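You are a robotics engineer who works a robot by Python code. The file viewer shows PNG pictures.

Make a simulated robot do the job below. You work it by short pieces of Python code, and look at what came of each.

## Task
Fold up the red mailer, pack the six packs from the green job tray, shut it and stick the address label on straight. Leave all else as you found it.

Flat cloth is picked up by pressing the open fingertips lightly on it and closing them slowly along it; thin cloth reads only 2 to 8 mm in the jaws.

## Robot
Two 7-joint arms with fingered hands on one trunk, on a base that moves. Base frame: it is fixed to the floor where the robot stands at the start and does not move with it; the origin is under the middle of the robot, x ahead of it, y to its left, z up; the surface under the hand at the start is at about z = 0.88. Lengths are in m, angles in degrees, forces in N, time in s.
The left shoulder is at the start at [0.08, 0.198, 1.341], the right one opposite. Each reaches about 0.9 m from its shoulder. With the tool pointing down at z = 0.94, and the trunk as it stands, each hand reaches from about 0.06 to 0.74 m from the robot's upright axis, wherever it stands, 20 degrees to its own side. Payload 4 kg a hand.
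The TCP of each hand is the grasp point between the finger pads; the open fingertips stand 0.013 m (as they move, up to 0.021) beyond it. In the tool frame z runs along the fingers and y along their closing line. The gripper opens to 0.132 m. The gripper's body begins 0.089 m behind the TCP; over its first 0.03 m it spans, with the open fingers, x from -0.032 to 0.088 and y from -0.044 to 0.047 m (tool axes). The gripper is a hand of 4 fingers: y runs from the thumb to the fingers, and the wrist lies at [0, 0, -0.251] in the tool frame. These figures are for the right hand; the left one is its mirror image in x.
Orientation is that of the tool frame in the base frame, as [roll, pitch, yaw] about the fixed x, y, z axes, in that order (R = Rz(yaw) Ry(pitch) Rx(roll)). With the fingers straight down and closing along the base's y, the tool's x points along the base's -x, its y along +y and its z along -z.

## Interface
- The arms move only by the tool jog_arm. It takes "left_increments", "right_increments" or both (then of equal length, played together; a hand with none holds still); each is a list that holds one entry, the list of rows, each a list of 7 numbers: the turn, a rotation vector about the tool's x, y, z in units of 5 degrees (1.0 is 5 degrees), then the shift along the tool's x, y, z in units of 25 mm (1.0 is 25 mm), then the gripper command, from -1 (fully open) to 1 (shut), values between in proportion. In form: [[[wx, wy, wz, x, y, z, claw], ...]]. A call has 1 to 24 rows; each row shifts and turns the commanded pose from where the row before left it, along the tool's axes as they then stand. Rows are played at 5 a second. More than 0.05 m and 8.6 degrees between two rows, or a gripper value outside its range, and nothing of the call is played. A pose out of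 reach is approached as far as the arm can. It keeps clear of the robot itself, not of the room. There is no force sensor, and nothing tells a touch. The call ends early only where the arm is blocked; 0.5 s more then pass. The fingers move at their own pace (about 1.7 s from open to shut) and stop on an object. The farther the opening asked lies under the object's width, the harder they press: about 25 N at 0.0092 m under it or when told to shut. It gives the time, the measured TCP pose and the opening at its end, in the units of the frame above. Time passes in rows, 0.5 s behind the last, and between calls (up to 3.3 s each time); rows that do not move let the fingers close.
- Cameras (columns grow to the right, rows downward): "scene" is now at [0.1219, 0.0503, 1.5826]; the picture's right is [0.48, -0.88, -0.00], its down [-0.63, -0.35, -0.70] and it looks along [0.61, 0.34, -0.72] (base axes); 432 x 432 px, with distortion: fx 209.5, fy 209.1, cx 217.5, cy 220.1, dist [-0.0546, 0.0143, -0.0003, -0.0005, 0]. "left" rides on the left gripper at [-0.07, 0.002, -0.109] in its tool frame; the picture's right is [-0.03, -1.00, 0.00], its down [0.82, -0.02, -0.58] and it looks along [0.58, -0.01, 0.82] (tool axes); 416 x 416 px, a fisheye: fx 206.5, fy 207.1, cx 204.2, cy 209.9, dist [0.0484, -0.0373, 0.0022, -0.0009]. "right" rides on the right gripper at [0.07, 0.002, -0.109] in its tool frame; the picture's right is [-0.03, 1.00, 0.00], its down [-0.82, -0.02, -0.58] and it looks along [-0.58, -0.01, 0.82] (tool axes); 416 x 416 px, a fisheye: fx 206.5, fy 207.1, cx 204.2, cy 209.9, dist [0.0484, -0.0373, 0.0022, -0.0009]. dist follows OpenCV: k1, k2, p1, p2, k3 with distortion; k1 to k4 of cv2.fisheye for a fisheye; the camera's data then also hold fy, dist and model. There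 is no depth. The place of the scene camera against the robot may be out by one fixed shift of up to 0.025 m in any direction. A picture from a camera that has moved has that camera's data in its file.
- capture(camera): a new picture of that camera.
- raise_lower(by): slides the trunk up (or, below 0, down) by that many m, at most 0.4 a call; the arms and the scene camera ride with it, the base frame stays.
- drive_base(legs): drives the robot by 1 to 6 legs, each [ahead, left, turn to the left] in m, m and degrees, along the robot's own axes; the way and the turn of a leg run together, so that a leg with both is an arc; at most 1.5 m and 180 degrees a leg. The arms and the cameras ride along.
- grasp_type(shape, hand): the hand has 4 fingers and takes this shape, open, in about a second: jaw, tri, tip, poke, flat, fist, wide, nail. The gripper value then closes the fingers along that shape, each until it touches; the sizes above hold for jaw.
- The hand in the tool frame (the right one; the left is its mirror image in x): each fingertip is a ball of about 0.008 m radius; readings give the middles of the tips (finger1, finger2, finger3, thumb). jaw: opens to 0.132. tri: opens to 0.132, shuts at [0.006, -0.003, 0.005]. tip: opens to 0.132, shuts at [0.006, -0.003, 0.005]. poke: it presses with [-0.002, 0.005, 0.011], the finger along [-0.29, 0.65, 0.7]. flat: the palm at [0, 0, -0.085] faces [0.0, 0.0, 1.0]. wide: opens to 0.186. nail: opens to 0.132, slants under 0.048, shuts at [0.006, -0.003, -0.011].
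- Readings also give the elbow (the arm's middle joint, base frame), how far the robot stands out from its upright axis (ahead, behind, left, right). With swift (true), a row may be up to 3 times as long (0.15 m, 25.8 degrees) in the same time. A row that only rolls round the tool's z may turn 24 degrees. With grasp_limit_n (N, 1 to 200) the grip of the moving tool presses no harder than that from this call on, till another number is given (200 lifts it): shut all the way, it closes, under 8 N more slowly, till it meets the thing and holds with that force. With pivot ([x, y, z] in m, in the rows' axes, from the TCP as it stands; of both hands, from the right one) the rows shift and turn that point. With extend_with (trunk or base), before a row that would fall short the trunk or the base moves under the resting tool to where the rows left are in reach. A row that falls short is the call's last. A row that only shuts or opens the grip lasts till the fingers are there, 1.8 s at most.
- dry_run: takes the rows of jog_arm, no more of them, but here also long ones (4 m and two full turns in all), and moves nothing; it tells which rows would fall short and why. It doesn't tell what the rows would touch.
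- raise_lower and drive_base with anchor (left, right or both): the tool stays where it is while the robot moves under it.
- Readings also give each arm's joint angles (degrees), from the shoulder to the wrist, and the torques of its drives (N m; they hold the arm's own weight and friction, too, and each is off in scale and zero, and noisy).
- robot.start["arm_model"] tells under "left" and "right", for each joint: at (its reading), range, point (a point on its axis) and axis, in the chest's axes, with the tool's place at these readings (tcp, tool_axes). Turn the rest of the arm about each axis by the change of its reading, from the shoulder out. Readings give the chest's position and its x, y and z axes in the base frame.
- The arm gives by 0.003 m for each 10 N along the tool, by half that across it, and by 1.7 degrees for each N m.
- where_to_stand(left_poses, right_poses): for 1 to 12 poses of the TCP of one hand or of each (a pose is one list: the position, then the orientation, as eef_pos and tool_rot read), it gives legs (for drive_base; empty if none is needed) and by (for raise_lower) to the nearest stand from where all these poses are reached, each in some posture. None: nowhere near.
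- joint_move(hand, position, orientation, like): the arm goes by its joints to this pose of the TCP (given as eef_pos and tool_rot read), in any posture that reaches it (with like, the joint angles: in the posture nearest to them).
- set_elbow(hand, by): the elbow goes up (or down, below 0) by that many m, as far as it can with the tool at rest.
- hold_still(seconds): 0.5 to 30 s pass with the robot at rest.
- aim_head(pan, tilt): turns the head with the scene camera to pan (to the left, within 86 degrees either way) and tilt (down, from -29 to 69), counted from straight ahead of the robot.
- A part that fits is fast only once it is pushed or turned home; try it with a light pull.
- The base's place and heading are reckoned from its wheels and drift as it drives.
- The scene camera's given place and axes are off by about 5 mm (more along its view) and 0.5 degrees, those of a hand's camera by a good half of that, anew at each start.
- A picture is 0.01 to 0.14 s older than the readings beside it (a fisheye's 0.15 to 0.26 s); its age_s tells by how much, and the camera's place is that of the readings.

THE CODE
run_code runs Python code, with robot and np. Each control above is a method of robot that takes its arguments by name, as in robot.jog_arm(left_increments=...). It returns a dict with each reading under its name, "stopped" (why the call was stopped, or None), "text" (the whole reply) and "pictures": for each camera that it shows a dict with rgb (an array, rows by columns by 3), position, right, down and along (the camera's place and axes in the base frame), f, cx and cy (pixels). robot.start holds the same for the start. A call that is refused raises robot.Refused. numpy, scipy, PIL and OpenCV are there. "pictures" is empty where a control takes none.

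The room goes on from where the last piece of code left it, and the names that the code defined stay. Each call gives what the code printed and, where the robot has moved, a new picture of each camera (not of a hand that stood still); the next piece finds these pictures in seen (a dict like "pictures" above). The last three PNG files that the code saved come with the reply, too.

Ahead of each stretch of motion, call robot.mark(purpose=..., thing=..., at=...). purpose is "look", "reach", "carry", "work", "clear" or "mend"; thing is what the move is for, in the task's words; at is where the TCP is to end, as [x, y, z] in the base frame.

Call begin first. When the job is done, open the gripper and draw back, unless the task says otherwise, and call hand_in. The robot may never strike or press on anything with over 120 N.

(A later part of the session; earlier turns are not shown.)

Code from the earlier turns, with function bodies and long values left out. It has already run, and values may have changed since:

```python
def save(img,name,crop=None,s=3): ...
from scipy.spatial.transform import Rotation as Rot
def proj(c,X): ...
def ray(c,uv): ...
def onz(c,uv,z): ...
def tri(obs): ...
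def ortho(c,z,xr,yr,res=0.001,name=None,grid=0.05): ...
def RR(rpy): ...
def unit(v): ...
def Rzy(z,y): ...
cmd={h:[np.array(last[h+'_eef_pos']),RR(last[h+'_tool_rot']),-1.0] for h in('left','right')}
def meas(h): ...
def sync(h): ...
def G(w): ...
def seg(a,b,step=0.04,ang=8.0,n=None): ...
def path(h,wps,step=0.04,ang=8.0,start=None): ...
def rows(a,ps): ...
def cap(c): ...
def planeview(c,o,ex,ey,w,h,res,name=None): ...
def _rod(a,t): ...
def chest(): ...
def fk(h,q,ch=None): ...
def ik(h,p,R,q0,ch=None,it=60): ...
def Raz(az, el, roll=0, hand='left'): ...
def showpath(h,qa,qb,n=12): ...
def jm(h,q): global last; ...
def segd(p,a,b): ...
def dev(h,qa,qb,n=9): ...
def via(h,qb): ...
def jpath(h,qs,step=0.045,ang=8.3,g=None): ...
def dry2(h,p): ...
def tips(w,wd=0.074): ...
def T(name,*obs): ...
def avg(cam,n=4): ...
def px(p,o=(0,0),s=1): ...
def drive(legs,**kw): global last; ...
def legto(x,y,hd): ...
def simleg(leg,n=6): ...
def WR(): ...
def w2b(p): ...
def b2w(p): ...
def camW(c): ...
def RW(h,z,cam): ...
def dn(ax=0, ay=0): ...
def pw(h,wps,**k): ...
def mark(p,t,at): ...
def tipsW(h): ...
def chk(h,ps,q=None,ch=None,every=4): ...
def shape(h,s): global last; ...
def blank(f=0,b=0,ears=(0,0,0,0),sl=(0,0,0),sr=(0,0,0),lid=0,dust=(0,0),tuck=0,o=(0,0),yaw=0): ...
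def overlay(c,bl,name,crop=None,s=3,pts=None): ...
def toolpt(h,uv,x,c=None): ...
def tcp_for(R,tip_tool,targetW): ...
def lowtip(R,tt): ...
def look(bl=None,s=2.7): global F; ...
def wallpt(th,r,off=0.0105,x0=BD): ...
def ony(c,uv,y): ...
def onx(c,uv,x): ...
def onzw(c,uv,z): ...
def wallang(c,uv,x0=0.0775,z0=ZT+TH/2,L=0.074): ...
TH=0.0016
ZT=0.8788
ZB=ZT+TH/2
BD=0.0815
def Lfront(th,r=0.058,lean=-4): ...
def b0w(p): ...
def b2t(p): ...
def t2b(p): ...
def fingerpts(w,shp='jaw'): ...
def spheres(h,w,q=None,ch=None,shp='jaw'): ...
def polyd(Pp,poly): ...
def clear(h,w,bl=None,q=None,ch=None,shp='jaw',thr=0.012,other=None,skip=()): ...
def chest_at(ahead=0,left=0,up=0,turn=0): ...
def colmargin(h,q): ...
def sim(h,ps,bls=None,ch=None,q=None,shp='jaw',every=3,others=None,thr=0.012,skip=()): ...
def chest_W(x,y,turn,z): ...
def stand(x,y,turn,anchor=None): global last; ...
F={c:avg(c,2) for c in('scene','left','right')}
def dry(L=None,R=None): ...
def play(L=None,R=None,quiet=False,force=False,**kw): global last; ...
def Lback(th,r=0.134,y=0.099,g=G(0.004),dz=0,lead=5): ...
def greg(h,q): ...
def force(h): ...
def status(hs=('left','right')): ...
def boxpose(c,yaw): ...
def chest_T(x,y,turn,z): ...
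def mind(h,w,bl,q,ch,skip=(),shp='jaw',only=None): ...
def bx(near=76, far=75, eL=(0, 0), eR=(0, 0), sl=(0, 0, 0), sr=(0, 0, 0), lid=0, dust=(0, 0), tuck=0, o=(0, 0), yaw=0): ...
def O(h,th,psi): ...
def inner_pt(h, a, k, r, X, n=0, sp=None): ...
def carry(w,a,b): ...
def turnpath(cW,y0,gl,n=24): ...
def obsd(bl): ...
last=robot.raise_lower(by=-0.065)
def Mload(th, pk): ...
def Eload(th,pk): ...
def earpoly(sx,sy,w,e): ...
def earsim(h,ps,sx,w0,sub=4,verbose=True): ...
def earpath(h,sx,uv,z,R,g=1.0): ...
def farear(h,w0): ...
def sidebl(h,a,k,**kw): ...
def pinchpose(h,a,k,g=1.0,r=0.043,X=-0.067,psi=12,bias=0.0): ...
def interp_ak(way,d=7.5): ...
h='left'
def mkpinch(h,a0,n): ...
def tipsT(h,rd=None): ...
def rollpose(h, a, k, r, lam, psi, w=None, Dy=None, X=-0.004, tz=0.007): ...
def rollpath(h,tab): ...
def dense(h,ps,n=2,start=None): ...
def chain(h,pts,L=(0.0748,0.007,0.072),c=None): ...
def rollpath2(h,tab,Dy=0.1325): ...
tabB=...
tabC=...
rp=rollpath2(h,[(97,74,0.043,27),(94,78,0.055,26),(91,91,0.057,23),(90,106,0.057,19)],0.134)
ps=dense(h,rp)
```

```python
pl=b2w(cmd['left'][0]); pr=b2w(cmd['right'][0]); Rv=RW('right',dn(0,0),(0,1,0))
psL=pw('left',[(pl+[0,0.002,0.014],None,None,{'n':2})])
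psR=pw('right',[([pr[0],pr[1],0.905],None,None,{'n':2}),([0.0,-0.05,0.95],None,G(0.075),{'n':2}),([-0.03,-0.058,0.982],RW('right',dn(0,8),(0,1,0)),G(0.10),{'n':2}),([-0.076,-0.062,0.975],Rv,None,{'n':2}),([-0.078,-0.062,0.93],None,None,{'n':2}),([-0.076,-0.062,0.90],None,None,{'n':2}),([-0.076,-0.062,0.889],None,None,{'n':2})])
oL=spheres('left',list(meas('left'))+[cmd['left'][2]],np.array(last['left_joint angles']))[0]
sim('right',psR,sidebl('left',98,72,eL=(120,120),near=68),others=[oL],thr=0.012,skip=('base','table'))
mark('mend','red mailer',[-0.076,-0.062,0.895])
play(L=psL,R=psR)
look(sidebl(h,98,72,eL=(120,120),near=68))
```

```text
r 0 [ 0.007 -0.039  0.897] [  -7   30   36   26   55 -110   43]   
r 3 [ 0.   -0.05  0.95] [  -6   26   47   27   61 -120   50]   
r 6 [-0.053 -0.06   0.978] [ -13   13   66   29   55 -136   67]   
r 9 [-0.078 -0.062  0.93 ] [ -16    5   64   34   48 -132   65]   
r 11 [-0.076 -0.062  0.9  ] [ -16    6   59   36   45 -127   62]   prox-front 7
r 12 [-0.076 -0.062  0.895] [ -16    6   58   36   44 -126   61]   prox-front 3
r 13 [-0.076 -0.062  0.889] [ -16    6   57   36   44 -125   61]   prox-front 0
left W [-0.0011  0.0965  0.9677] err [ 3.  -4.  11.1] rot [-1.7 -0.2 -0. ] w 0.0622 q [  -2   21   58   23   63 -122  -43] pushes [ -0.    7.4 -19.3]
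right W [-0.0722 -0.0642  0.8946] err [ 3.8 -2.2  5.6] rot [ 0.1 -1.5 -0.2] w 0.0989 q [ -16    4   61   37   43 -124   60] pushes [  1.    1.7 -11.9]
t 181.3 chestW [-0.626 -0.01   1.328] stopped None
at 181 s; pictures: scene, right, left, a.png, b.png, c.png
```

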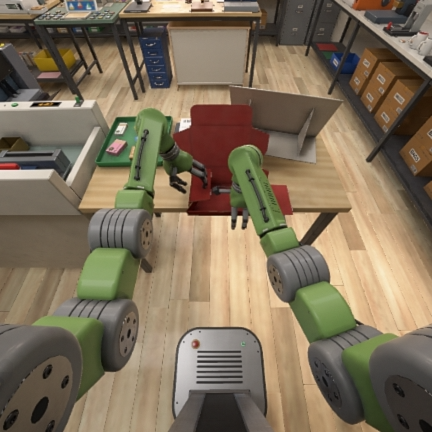

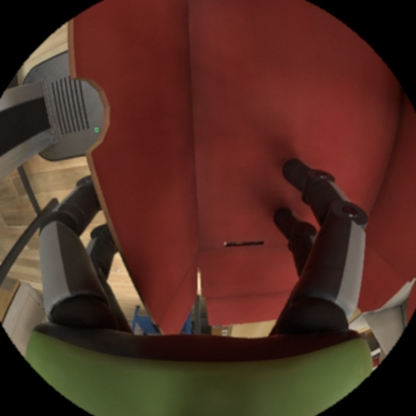

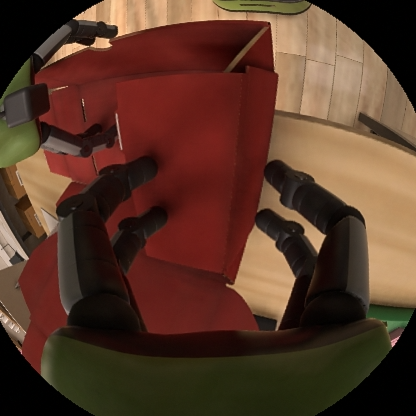

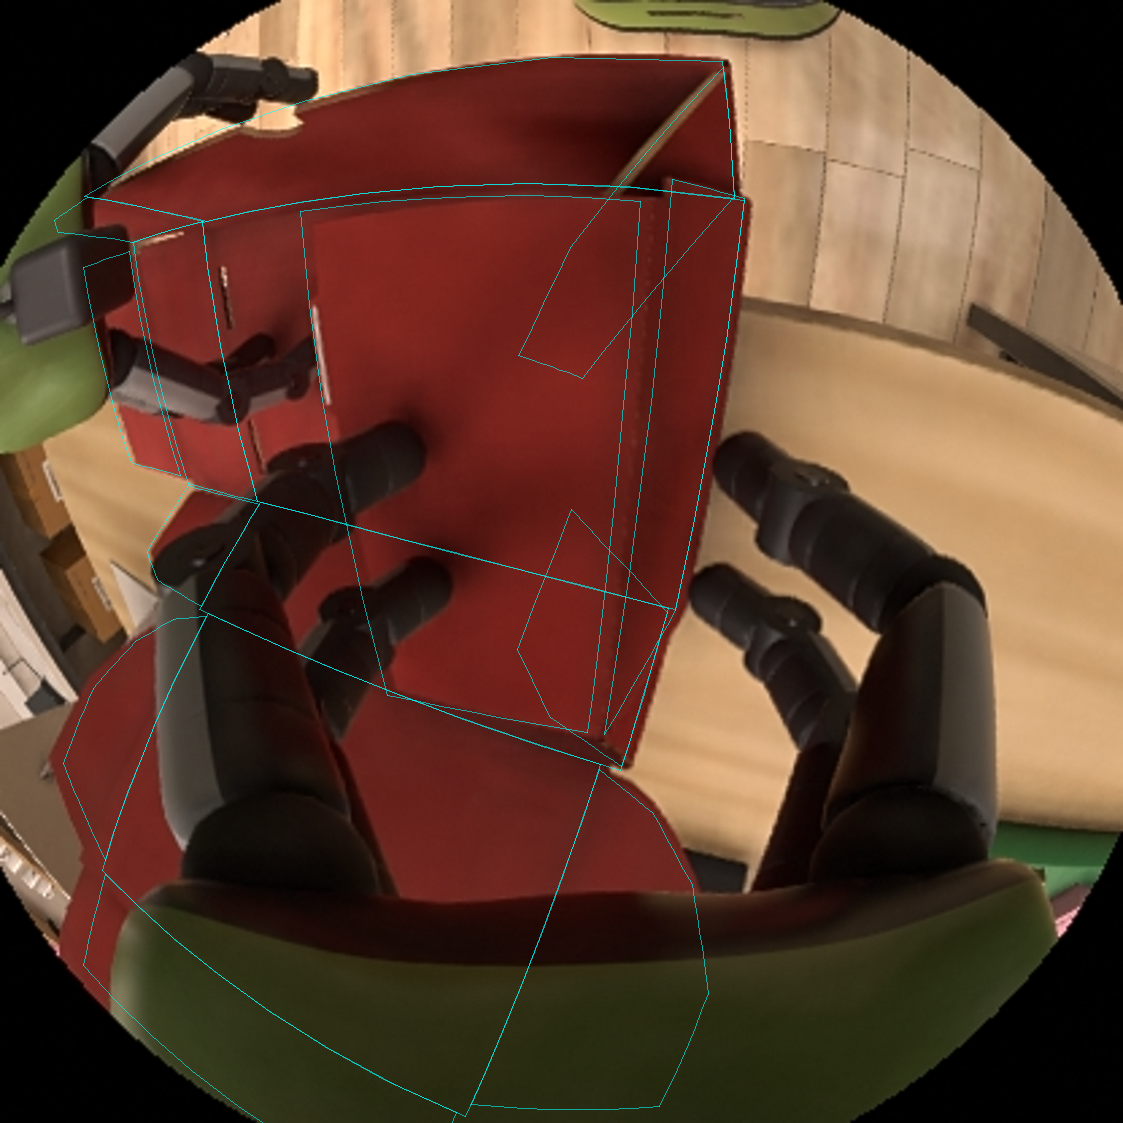

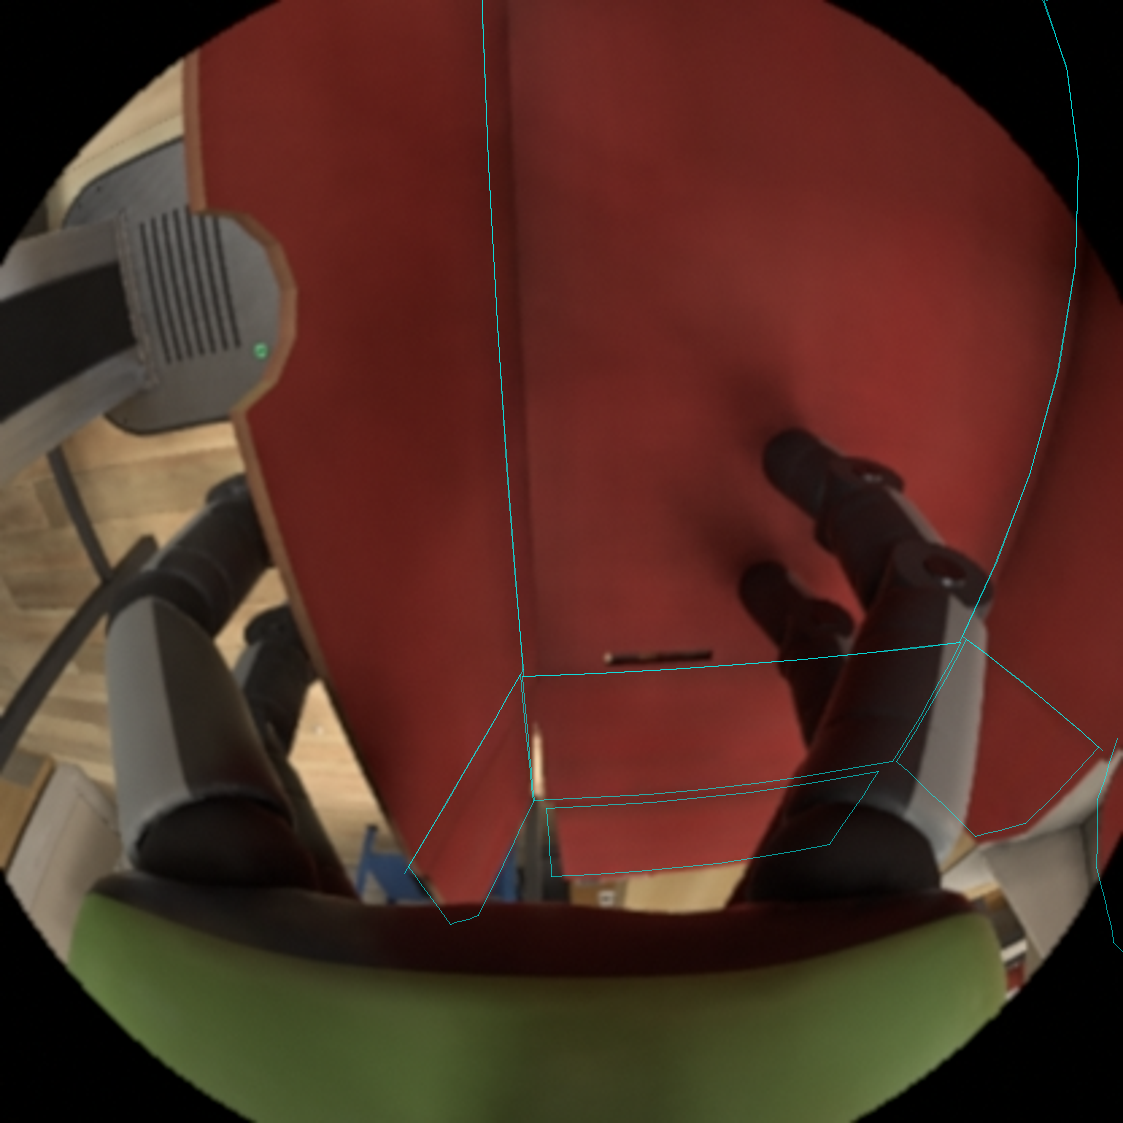

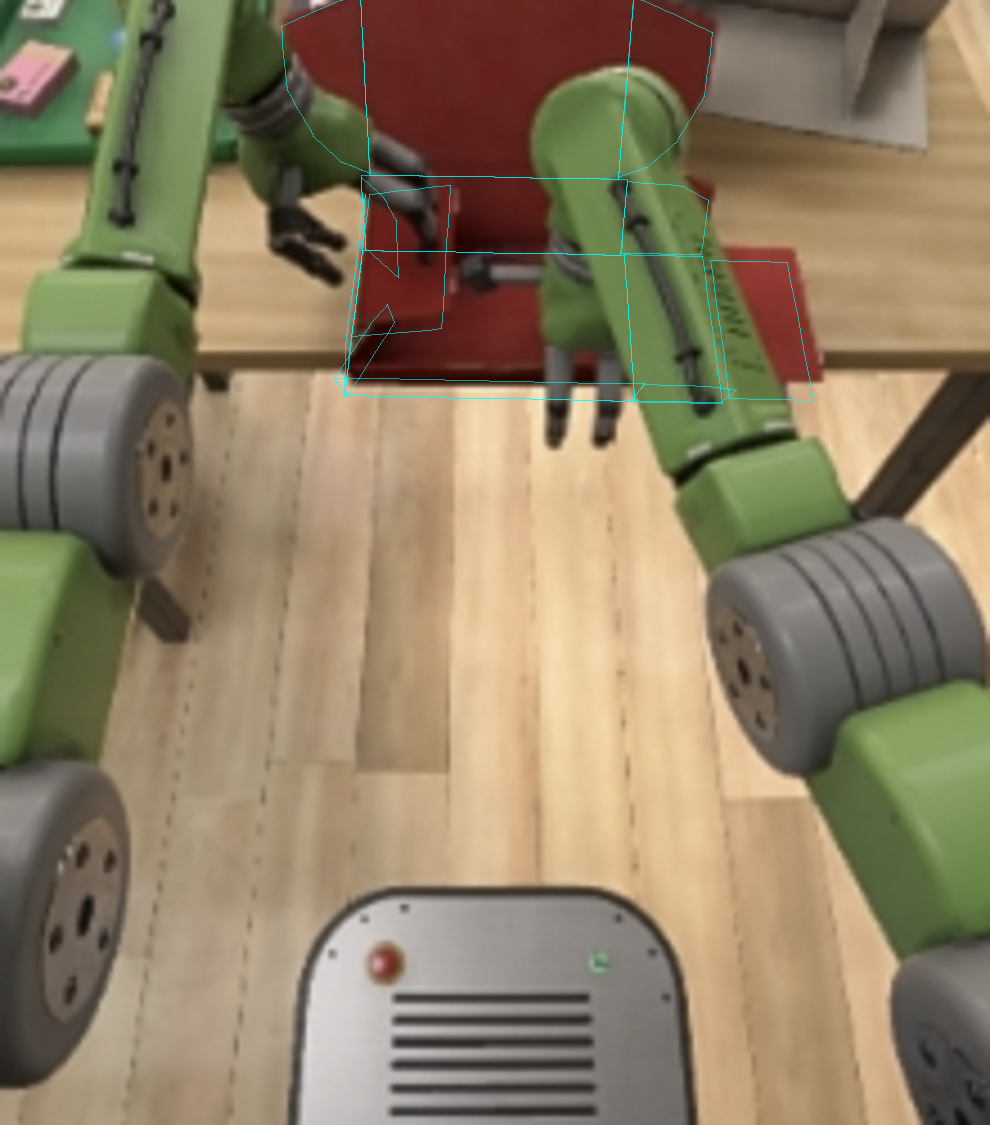

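```python
tabD=[(92,64,0.055,28,87,0.064,None),(83,54,0.06,34,85,0.064,None),(74,49,0.063,38,84,0.064,None)]
rp=rollpath(h,tabD); psL=dense(h,rp)
psR=[list(cmd['right'])]*4+pw('right',[([-0.056,-0.062,0.887],None,G(0.068),{'n':4})])
mark('mend','red mailer',[-0.056,-0.062,0.895])
play(L=psL,R=psR); print(np.round(tipsW('right'),4))
look(sidebl(h,74,49,eL=(90,90),near=87))
```

```text
92 64 U [0.07 0.99] D [0.141 0.953] w 0.064
83 54 U [0.092 1.007] D [0.158 0.963] w 0.064
74 49 U [0.116 1.016] D [0.179 0.966] w 0.064
left W [-0.0047  0.1496  0.9935] err [-0.3 -0.5 -1. ] rot [ 0.2 -0.2  0. ] w 0.0639 q [  11   17   62   21   82 -124  -50] pushes [-1.2  0.5  1.1]
right W [-0.0502 -0.0627  0.8953] err [ 5.8 -0.7  8.3] rot [-0.2 -1.6 -0.1] w 0.0751 q [ -15    9   57   34   42 -122   59] pushes [ -1.6   0.5 -13.8]
t 184.1 chestW [-0.622 -0.009  1.329] stopped None
[[ 0.0043 -0.0455  0.8924]
 [ 0.0011 -0.0804  0.8922]
 [-0.0918 -0.0806  0.8893]
 [-0.0913 -0.0448  0.89  ]]
at 184 s; pictures: scene, right, left, a.png, b.png, c.png
```

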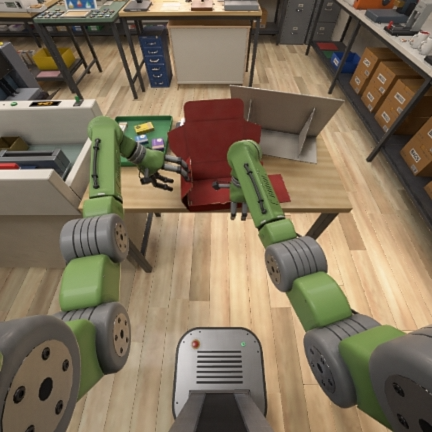

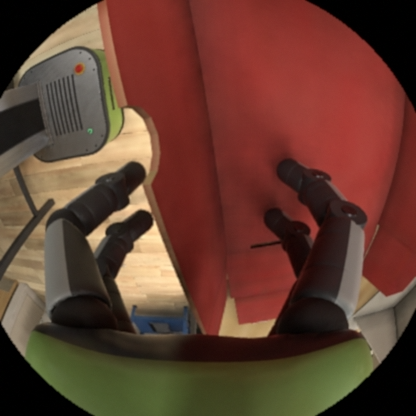

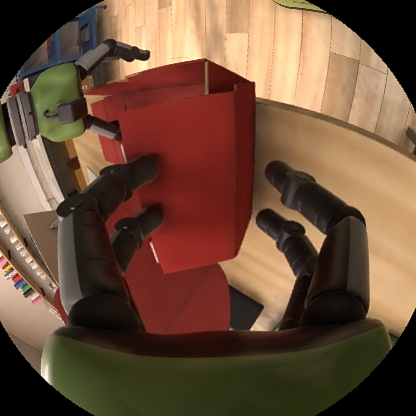

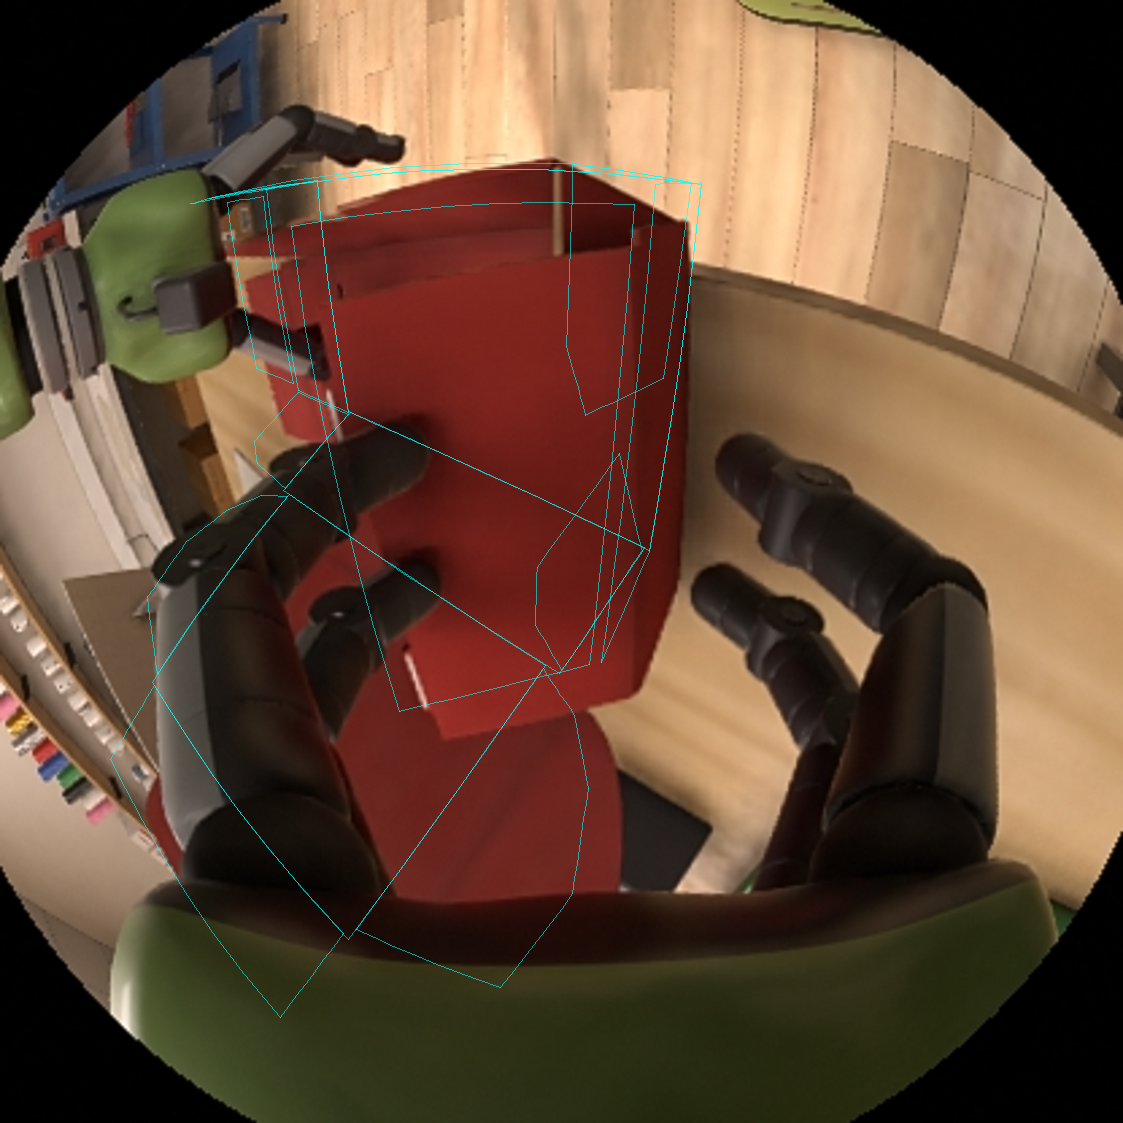

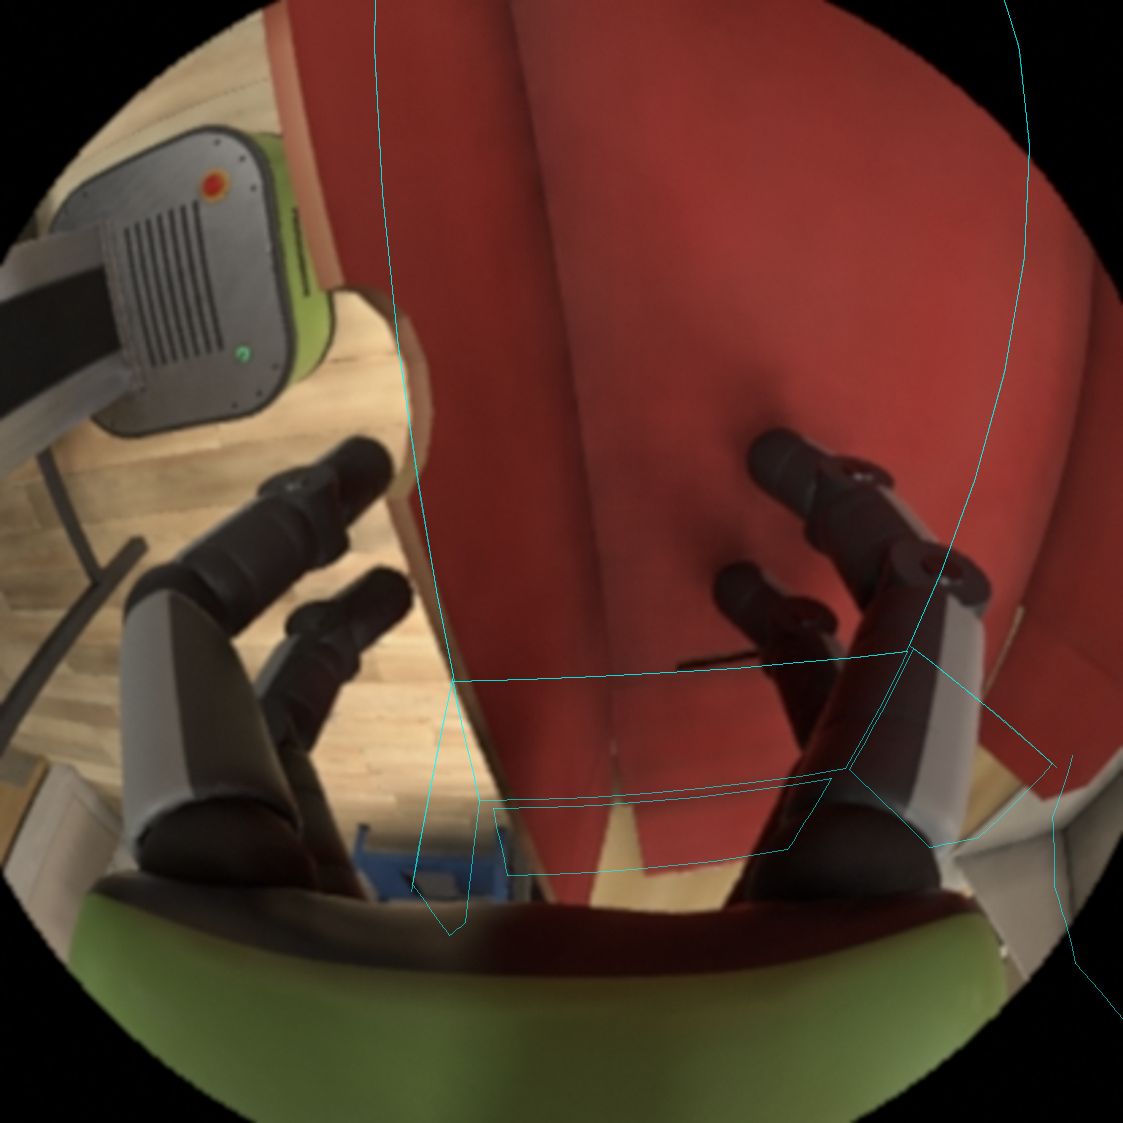

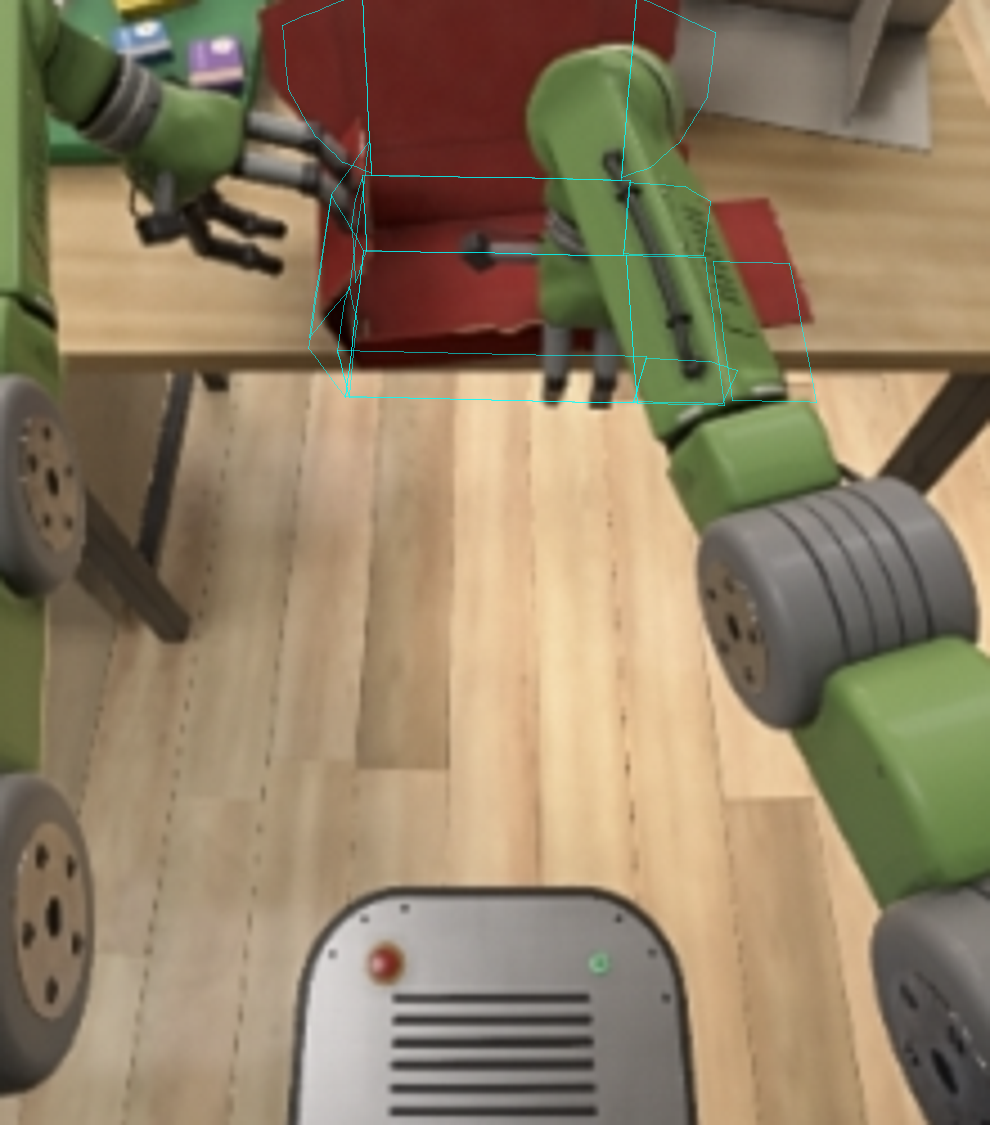

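```python
ortho(camW(F['right']),ZT+TH,(-0.1,0.16),(-0.30,0.08),0.0004,'a.png',0.02)
ortho(camW(F['scene']),ZT+TH,(-0.12,0.22),(-0.33,0.25),0.0006,'b.png',0.02)
print(onzw(F['left'],px((686,222),s=2.7),ZT),onzw(F['left'],px((680,580),s=2.7),ZT))
```

```text
[-0.06665435  0.11786233  0.8788    ] [0.09145255 0.14104292 0.8788    ]
at 184 s; pictures: a.png, b.png
```

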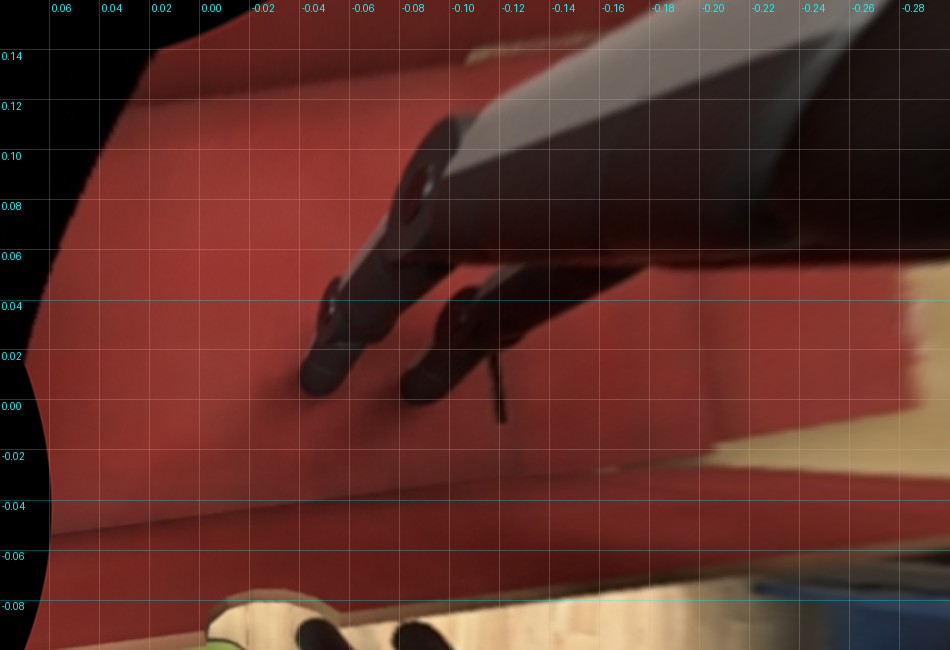

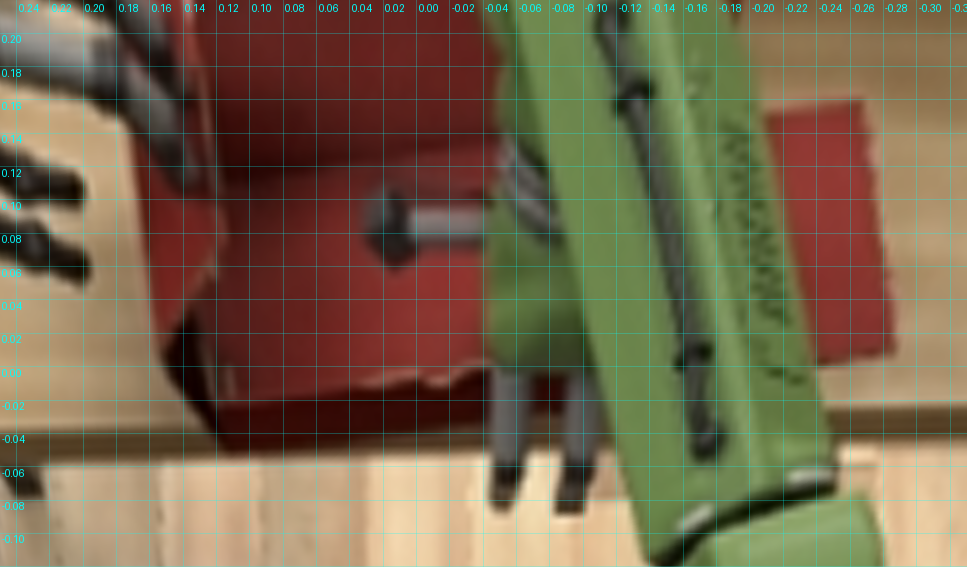

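```python
def wallpinch(w,c=(0,0),yaw=0,g=1.0,hh=0.047,Y=-0.085,lean=45,dz=0.0):
    wr=np.radians(w); d=np.array([-np.cos(wr),0,np.sin(wr)]); Yv=np.array([0,1.,0]); l=np.radians(lean); Rz=Rot.from_euler('z',yaw,degrees=True)
    p=np.array([-BD,Y,ZB+dz])+hh*d
    return [w2b(Rz.apply(p)+[c[0],c[1],0]),RW('right',Rz.apply(-d*np.cos(l)+Yv*np.sin(l)),Rz.apply(d*np.sin(l)+Yv*np.cos(l))),g]
c1,y1=(0.034,0.004),7.4
pA=wallpinch(64,c1,y1,G(0.04)); pr=b2w(cmd['right'][0])
psR=pw('right',[([pr[0],pr[1],0.903],None,None,{'n':1})]); psR+=path('right',[(pA[0],pA[1],G(0.045))],start=psR[-1]); psR+=[[pA[0],pA[1],1.0]]
psL=dense(h,[rollpose(h,54,42,0.064,40,80,0.064,None,tz=0.0045)[0]],n=3); psL[-1][0]=psL[-1][0]+WR().apply([0,0.014,0])
psR=[list(cmd['right'])]*2+psR
sim('right',psR,sidebl(h,54,44,eL=(90,90),near=64,o=c1,yaw=y1),skip=('base','table'),thr=0.008)
mark('mend','red mailer',b2w(pA[0]))
play(L=psL,R=psR[:-1])
look(sidebl(h,54,44,eL=(90,90),near=64,o=c1,yaw=y1))
```

```text
r 0 [-0.056 -0.062  0.887] [ -15   11   55   33   42 -122   59]   
r 3 [-0.056 -0.066  0.906] [ -12    4   61   38   48 -122   54]   
r 6 [-0.056 -0.08   0.914] [   0   -7   61   50   64 -113   32]   
r 9 [-0.056 -0.093  0.922] [  11   -7   55   49   85 -109   10]   
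r 10 [-0.056 -0.093  0.922] [  11   -7   55   49   85 -109   10]   tip-front -1
left W [-0.0034  0.2197  0.9888] err [1.4 1.3 0.3] rot [ 0.  -0.1  0. ] w 0.0639 q [  19   18   58   24   86 -125  -55] pushes [-0.8  0.2  0.3]
right W [-0.0525 -0.0932  0.9203] err [ 3.8  0.2 -1.5] rot [-0.2  0.3  0. ] w 0.0459 q [  11   -8   58   46   85 -109   10] pushes [-0.9  0.1  0.3]
t 187.5 chestW [-0.62  -0.008  1.329] stopped None
at 188 s; pictures: scene, right, left, a.png, b.png, c.png
```

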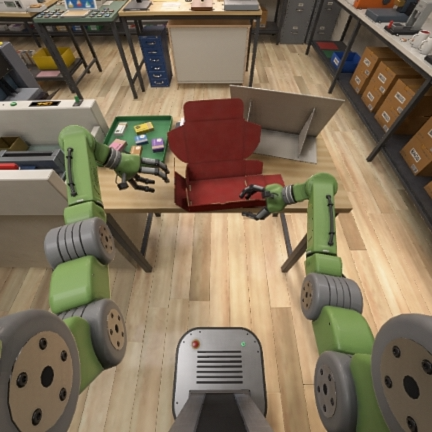

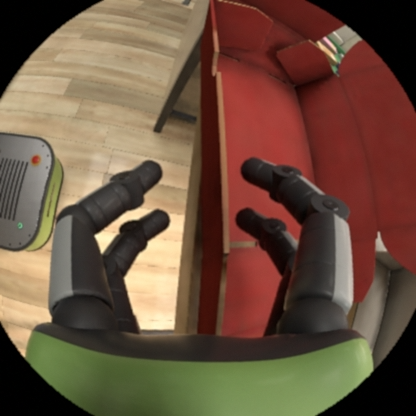

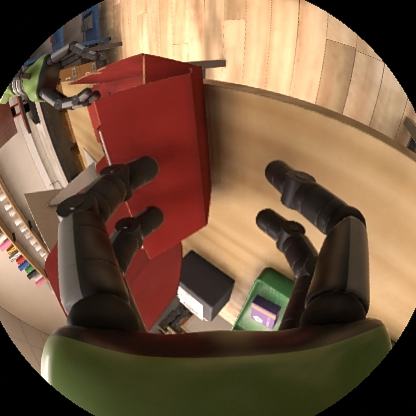

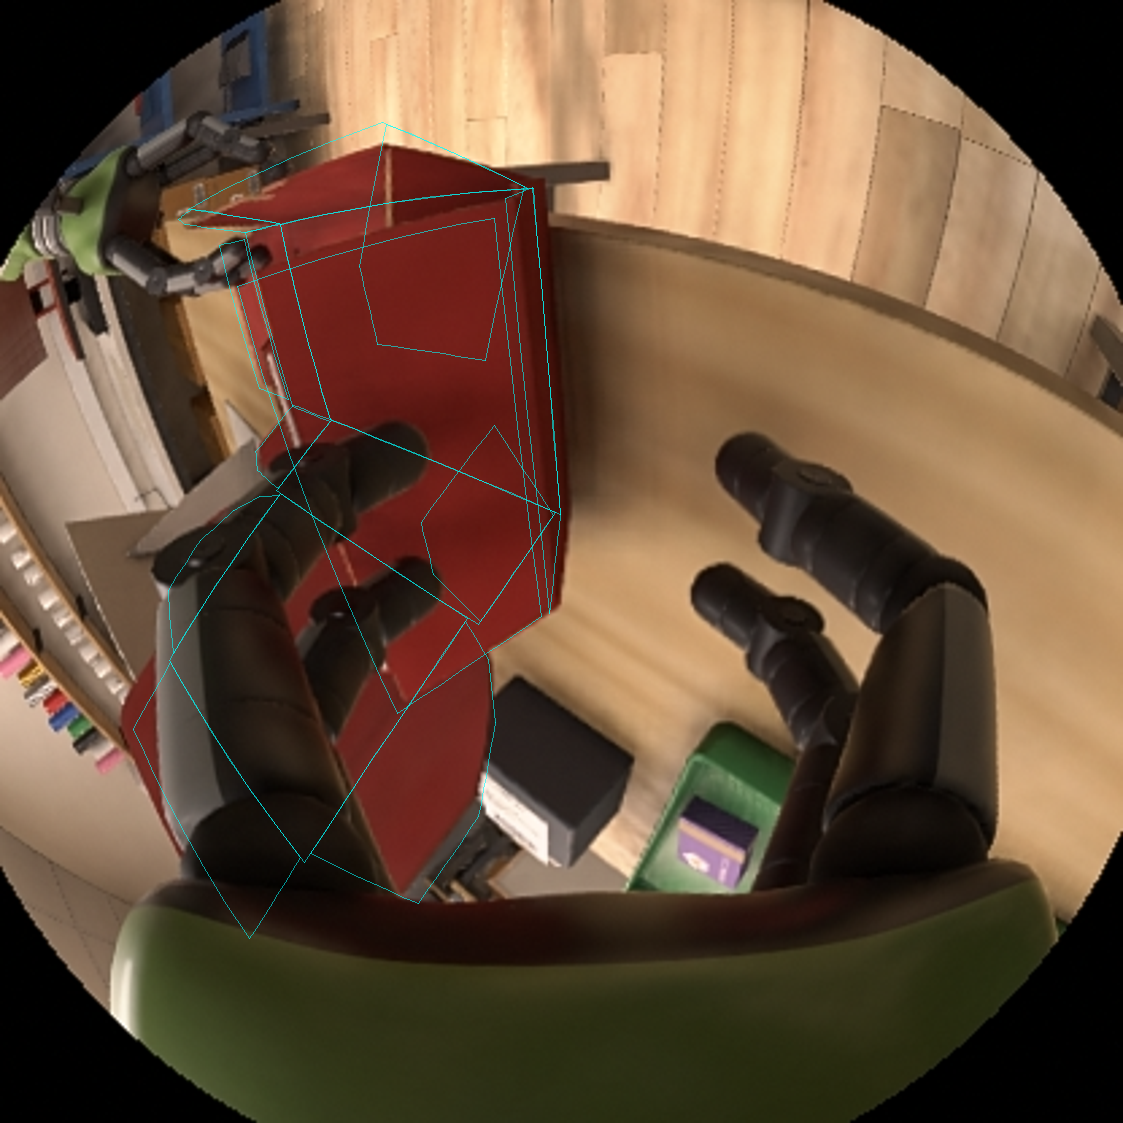

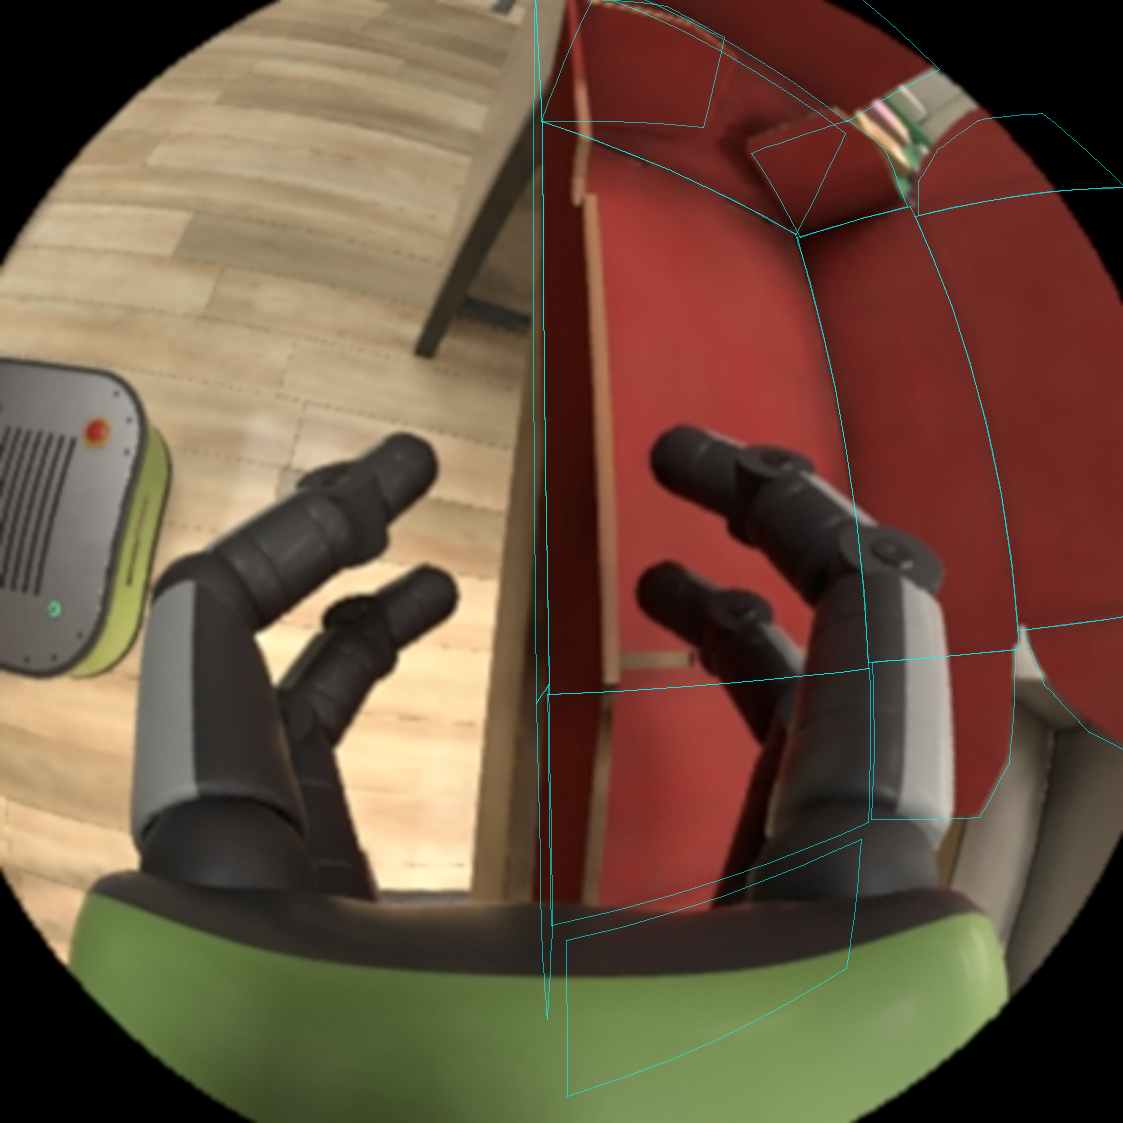

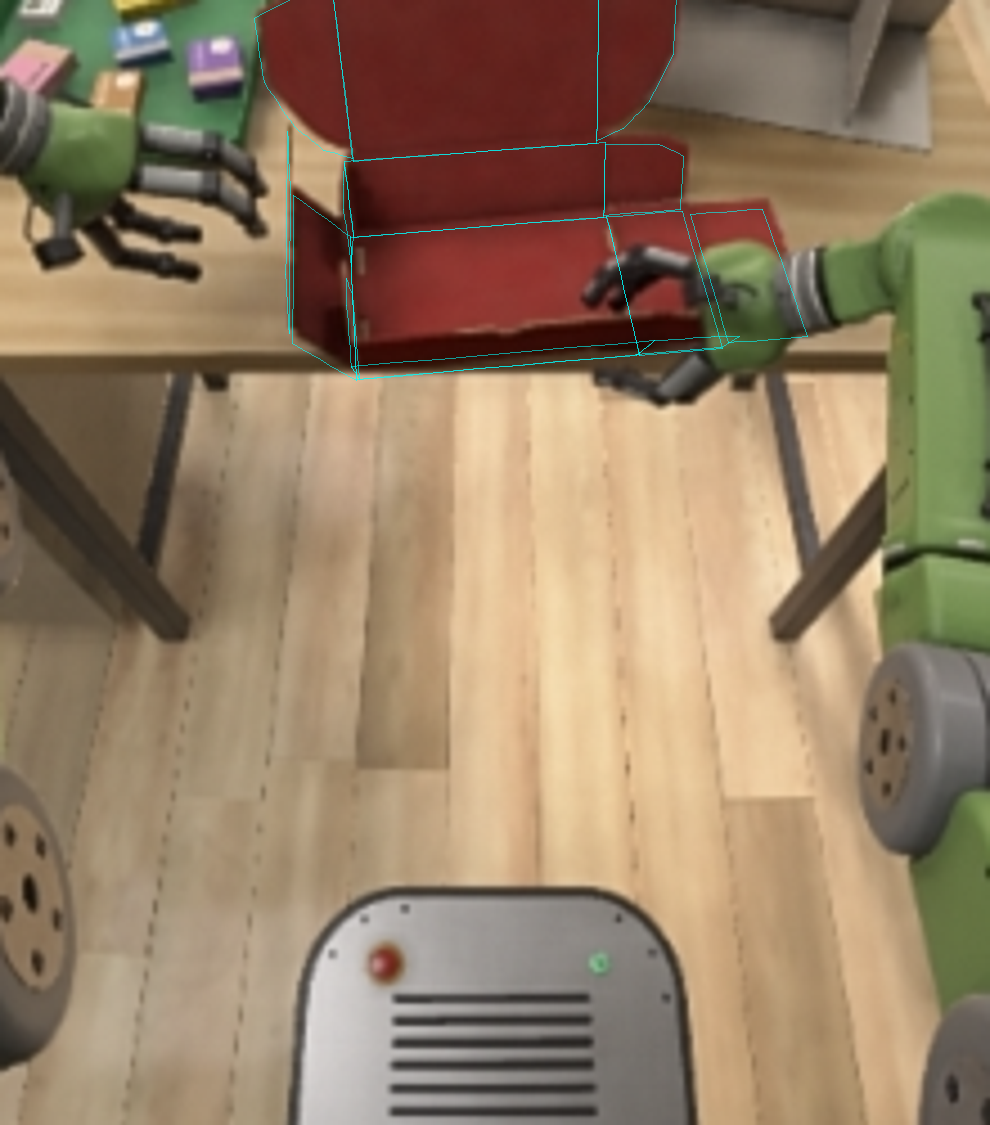

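```python
pB=wallpinch(75,c1,y1,G(0.03)); psR=path('right',[(pB[0],pB[1],G(0.03),{'n':2}),(None,None,1.0,{'n':1})])
for s in (0.2,0.4,0.6,0.8,1.0):
    psR.append(wallpinch(75+15*s,(c1[0]*(1-s)-0.004*s,c1[1]*(1-s)),y1*(1-s),1.0,dz=-0.002*s))
mark('mend','red mailer',b2w(psR[-1][0]))
play(R=psR)
look(sidebl(h,54,44,eL=(90,90),near=89,o=(-0.004,0)))
```

```text
right W [-0.083  -0.0861  0.924 ] err [ 2.5 -1.1 -0.6] rot [-0.1  0.  -0.2] w 0.0 q [   9   -5   67   33   87 -122   40] pushes [ 0.2 -0.4 -2.9]
t 191.0 chestW [-0.621 -0.008  1.329] stopped None
at 191 s; pictures: scene, right, a.png, b.png, c.png
```

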